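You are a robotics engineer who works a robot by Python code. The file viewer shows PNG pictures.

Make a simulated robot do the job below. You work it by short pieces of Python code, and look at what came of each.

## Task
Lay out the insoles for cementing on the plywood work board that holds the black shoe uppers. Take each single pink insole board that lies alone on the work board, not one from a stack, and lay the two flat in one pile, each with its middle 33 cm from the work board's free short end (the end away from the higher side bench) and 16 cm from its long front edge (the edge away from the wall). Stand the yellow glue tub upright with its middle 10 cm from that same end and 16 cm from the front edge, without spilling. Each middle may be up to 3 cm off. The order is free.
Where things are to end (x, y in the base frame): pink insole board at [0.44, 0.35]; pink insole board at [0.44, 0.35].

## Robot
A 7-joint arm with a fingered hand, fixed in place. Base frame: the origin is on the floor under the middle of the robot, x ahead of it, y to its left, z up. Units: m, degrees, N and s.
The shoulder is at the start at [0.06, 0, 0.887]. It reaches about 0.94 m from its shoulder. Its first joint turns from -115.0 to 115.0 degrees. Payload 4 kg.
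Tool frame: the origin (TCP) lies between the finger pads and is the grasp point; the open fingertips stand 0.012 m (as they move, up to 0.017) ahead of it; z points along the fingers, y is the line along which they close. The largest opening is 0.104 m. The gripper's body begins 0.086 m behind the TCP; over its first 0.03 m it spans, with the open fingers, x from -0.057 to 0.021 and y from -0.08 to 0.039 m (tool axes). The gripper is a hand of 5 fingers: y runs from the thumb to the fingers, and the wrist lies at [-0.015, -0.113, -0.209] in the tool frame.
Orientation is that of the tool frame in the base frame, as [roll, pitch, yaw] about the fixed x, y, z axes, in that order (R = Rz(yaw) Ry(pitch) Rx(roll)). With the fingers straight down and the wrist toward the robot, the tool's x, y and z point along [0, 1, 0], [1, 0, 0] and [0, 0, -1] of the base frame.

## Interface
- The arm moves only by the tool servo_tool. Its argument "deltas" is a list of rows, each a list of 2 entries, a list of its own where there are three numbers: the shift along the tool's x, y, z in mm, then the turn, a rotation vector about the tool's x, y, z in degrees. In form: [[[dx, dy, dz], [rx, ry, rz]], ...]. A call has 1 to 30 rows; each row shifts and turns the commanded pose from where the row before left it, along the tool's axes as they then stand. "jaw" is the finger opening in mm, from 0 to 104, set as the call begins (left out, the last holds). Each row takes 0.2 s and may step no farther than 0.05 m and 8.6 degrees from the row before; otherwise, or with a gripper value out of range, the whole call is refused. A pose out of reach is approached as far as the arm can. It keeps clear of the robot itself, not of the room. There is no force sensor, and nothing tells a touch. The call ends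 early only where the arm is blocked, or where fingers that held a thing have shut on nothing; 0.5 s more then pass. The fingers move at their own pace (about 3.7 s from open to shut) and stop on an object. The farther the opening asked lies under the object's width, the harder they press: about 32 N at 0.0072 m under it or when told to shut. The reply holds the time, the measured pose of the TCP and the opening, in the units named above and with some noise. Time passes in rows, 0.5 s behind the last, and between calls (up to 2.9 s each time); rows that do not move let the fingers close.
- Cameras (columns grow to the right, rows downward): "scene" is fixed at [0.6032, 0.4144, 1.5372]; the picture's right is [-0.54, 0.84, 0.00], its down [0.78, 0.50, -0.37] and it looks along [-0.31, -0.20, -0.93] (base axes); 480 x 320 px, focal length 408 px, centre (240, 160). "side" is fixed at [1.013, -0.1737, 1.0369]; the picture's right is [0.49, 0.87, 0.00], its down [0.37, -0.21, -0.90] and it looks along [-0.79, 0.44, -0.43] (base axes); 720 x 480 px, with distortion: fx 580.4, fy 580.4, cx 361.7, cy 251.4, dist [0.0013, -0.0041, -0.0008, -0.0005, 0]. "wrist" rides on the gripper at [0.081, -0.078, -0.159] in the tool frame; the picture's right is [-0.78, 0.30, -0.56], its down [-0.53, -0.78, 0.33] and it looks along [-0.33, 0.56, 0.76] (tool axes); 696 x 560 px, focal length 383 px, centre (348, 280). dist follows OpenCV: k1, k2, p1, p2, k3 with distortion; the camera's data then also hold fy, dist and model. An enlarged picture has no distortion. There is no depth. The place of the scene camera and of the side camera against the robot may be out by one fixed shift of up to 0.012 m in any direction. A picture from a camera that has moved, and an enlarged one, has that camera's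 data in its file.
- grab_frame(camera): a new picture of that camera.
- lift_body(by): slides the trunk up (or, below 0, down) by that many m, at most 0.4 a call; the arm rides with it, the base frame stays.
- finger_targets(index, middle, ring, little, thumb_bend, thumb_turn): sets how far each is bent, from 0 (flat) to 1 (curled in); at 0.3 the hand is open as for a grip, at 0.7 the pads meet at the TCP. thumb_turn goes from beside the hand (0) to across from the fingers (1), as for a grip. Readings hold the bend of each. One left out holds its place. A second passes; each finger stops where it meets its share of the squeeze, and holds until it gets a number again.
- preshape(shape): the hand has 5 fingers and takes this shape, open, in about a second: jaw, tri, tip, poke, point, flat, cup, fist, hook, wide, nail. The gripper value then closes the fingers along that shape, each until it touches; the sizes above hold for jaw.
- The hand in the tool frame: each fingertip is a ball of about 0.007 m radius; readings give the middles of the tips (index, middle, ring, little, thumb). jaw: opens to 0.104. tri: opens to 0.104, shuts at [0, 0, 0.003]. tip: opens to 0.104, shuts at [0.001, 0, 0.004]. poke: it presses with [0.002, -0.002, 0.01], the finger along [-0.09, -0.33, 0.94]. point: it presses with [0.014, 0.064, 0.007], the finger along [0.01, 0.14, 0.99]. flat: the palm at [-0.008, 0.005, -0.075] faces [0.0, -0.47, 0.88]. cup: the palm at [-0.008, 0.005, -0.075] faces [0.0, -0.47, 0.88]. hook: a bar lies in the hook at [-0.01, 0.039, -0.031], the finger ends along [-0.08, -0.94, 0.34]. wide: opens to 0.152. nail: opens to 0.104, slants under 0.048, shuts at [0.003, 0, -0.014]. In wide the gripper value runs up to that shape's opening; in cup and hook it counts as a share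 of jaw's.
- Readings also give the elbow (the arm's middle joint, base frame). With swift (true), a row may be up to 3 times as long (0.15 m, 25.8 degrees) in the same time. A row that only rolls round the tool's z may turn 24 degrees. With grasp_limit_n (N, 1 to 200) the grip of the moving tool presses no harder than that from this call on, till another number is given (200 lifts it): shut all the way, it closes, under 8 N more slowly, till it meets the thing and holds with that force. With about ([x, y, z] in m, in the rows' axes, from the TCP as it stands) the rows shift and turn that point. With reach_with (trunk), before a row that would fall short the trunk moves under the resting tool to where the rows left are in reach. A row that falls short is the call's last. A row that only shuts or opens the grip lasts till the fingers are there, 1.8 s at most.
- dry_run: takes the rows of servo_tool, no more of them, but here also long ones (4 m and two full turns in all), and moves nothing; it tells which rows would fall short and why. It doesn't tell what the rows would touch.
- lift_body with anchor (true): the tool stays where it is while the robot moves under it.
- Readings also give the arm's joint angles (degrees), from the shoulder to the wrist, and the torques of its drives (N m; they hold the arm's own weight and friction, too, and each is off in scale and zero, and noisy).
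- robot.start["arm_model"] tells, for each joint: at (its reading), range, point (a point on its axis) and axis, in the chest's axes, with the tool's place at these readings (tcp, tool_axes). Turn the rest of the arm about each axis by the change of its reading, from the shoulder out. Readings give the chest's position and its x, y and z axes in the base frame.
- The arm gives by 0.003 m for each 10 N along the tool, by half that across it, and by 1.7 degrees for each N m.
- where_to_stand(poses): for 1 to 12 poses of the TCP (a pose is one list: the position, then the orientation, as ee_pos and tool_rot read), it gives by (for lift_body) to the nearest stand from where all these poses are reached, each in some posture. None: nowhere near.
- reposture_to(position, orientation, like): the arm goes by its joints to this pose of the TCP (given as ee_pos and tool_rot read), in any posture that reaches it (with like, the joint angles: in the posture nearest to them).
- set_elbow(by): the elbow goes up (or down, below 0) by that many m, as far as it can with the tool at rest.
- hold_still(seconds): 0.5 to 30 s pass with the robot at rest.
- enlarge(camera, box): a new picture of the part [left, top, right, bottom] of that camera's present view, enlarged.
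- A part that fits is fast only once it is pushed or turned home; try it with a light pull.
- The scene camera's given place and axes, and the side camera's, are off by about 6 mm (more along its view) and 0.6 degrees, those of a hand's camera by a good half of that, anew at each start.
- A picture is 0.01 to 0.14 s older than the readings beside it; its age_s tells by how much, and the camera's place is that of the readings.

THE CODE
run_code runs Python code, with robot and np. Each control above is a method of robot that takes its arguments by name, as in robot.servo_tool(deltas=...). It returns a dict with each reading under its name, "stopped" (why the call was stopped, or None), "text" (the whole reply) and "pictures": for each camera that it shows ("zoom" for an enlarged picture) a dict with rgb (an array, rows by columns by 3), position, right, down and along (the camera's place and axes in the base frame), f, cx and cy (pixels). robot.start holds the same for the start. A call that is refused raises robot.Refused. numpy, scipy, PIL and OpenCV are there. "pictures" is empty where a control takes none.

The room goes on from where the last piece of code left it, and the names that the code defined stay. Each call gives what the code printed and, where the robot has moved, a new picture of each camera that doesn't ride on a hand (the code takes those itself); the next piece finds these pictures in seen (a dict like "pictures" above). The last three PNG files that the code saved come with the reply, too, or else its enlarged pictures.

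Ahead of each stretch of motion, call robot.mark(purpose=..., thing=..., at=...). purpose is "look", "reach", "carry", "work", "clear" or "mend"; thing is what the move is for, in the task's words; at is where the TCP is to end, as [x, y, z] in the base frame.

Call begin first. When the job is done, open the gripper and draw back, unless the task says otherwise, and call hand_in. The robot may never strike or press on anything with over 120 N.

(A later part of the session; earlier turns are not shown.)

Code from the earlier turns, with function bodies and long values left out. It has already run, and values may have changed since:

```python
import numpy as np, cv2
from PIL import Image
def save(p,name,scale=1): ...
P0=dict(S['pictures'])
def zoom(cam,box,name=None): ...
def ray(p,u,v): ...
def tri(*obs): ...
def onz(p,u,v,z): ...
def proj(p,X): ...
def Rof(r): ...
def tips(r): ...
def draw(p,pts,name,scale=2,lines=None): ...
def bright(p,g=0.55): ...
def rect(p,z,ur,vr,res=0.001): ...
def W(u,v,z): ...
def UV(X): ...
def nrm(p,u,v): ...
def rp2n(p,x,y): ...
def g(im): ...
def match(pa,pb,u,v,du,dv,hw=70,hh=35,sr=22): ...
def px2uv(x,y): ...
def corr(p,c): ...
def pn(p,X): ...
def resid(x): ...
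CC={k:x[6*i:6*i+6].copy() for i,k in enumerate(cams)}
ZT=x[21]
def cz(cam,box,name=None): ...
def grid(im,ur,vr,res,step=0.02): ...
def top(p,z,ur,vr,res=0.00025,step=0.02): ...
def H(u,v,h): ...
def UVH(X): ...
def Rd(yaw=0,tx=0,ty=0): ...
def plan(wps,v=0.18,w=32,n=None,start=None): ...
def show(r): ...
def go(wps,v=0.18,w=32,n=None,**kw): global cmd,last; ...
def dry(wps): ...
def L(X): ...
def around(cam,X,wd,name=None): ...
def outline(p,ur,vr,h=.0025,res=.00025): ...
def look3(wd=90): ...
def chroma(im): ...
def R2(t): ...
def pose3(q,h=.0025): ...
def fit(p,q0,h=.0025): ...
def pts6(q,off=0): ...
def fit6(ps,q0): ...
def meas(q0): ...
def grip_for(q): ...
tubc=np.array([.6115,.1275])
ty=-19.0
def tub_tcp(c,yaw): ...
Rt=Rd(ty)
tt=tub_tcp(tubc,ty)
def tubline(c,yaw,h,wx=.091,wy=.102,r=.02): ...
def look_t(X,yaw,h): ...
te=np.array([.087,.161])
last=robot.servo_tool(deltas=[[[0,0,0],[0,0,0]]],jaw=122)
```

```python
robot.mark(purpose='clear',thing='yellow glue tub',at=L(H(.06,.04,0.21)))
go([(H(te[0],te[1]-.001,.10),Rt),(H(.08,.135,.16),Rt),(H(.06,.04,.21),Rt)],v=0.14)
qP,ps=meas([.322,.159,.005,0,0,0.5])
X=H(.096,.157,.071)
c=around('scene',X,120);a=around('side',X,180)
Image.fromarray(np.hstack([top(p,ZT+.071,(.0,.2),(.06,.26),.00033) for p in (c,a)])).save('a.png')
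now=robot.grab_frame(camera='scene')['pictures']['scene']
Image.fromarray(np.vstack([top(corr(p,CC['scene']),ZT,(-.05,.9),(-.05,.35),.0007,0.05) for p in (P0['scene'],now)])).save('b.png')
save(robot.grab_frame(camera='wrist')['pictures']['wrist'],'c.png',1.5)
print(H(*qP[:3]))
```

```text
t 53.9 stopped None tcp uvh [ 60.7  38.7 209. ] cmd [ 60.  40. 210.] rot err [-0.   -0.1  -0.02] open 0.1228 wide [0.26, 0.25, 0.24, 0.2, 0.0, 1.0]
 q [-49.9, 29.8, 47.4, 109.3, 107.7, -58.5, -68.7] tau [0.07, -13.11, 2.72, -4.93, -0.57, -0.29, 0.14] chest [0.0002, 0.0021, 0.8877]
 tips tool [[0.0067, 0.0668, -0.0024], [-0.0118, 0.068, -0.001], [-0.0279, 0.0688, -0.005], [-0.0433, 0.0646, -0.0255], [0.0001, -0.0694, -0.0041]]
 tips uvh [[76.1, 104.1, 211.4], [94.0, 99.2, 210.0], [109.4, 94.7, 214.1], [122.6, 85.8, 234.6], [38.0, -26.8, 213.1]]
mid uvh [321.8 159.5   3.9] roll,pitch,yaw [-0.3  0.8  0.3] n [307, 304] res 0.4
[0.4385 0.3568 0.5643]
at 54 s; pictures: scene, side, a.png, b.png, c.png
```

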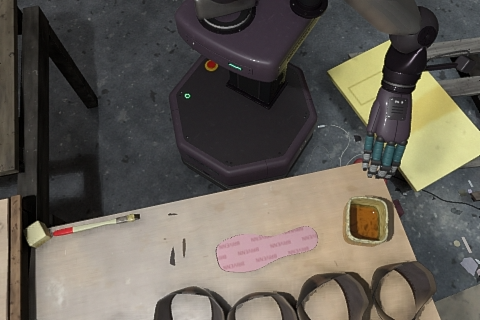

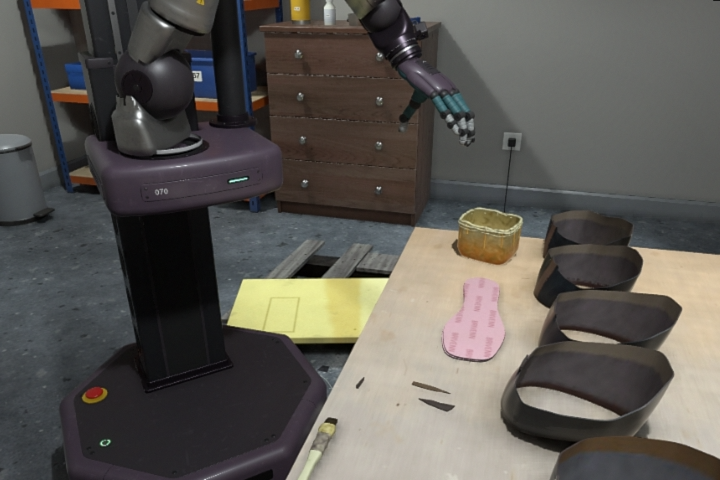

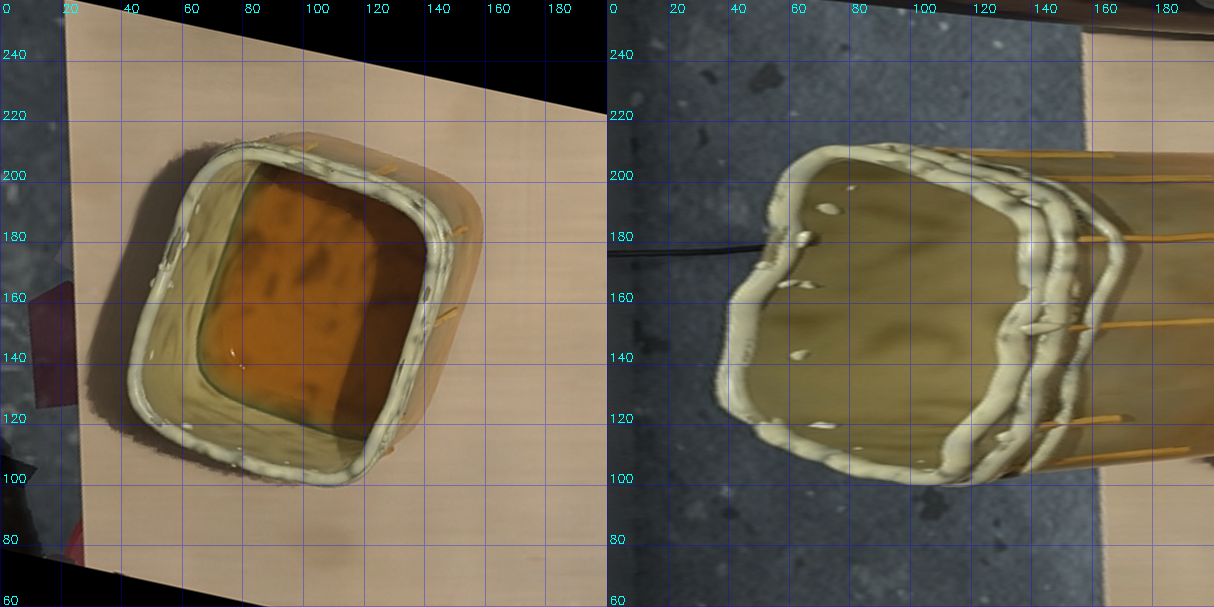

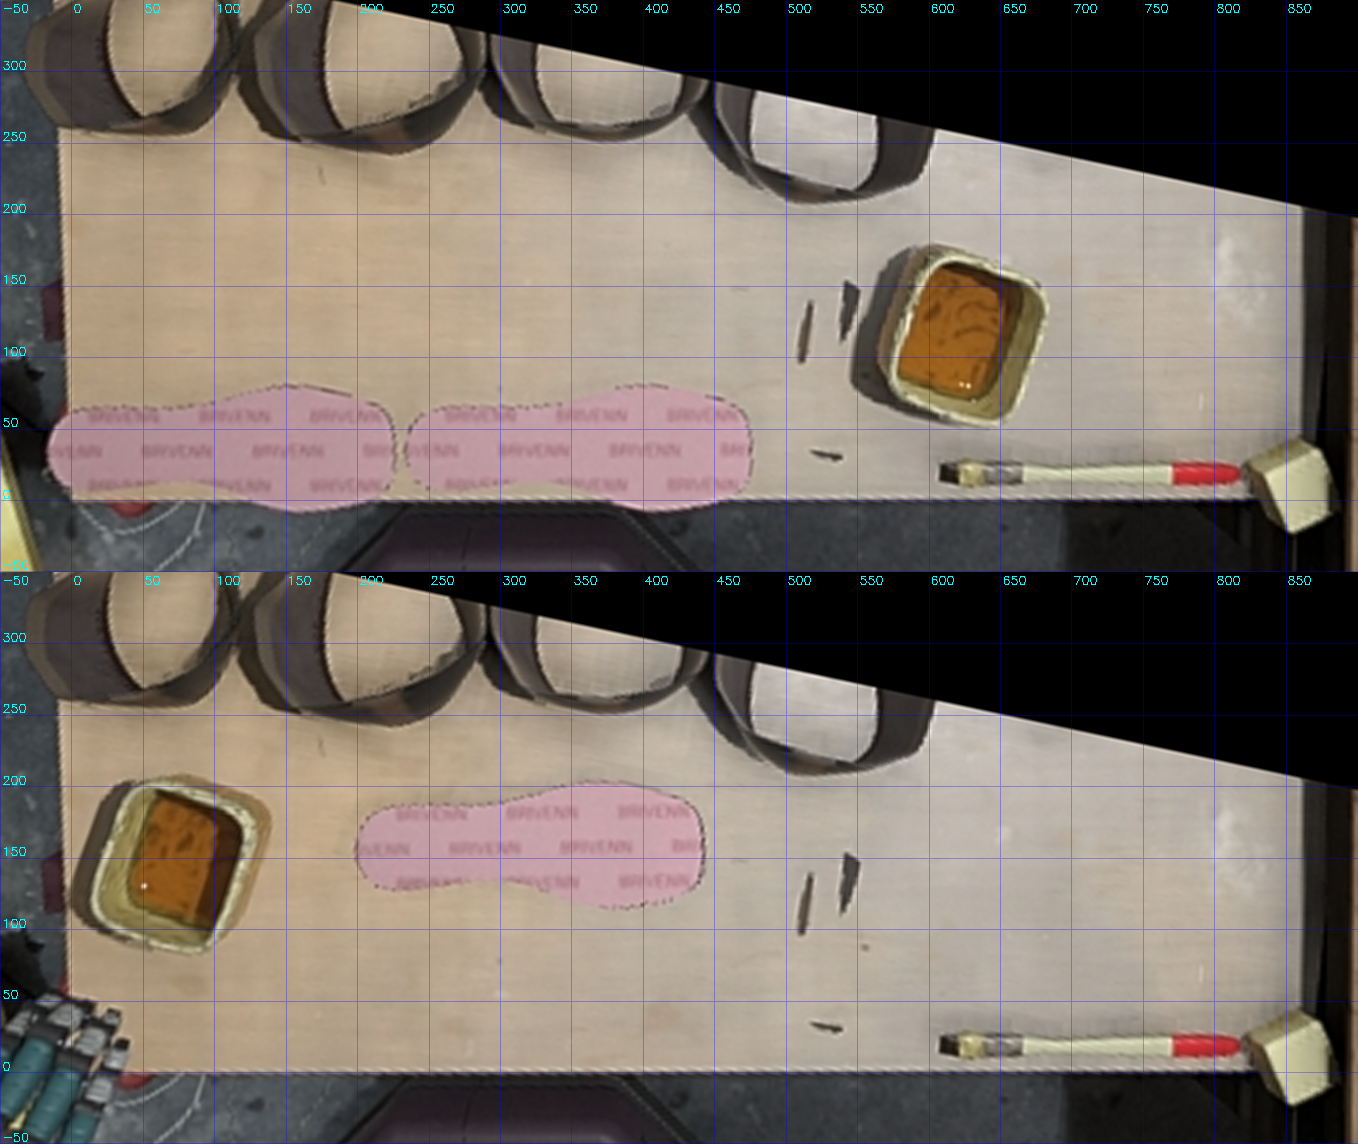

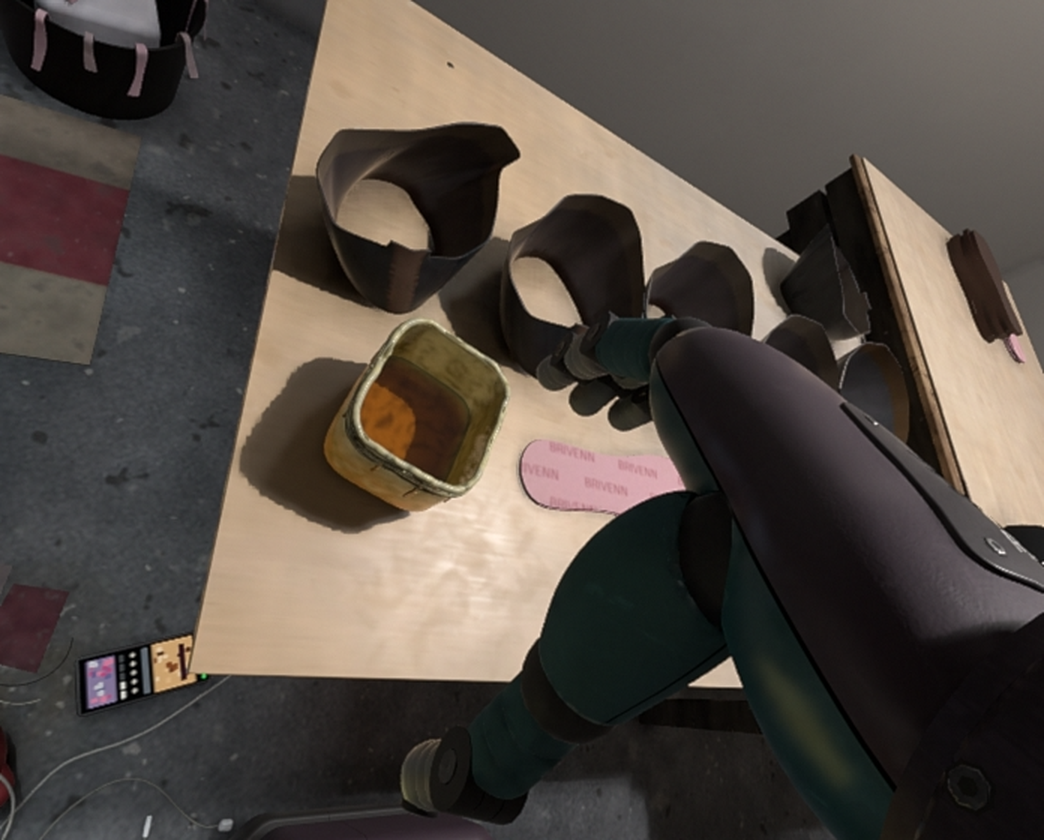

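Request:
hand_in()

```text
Handed in.
```

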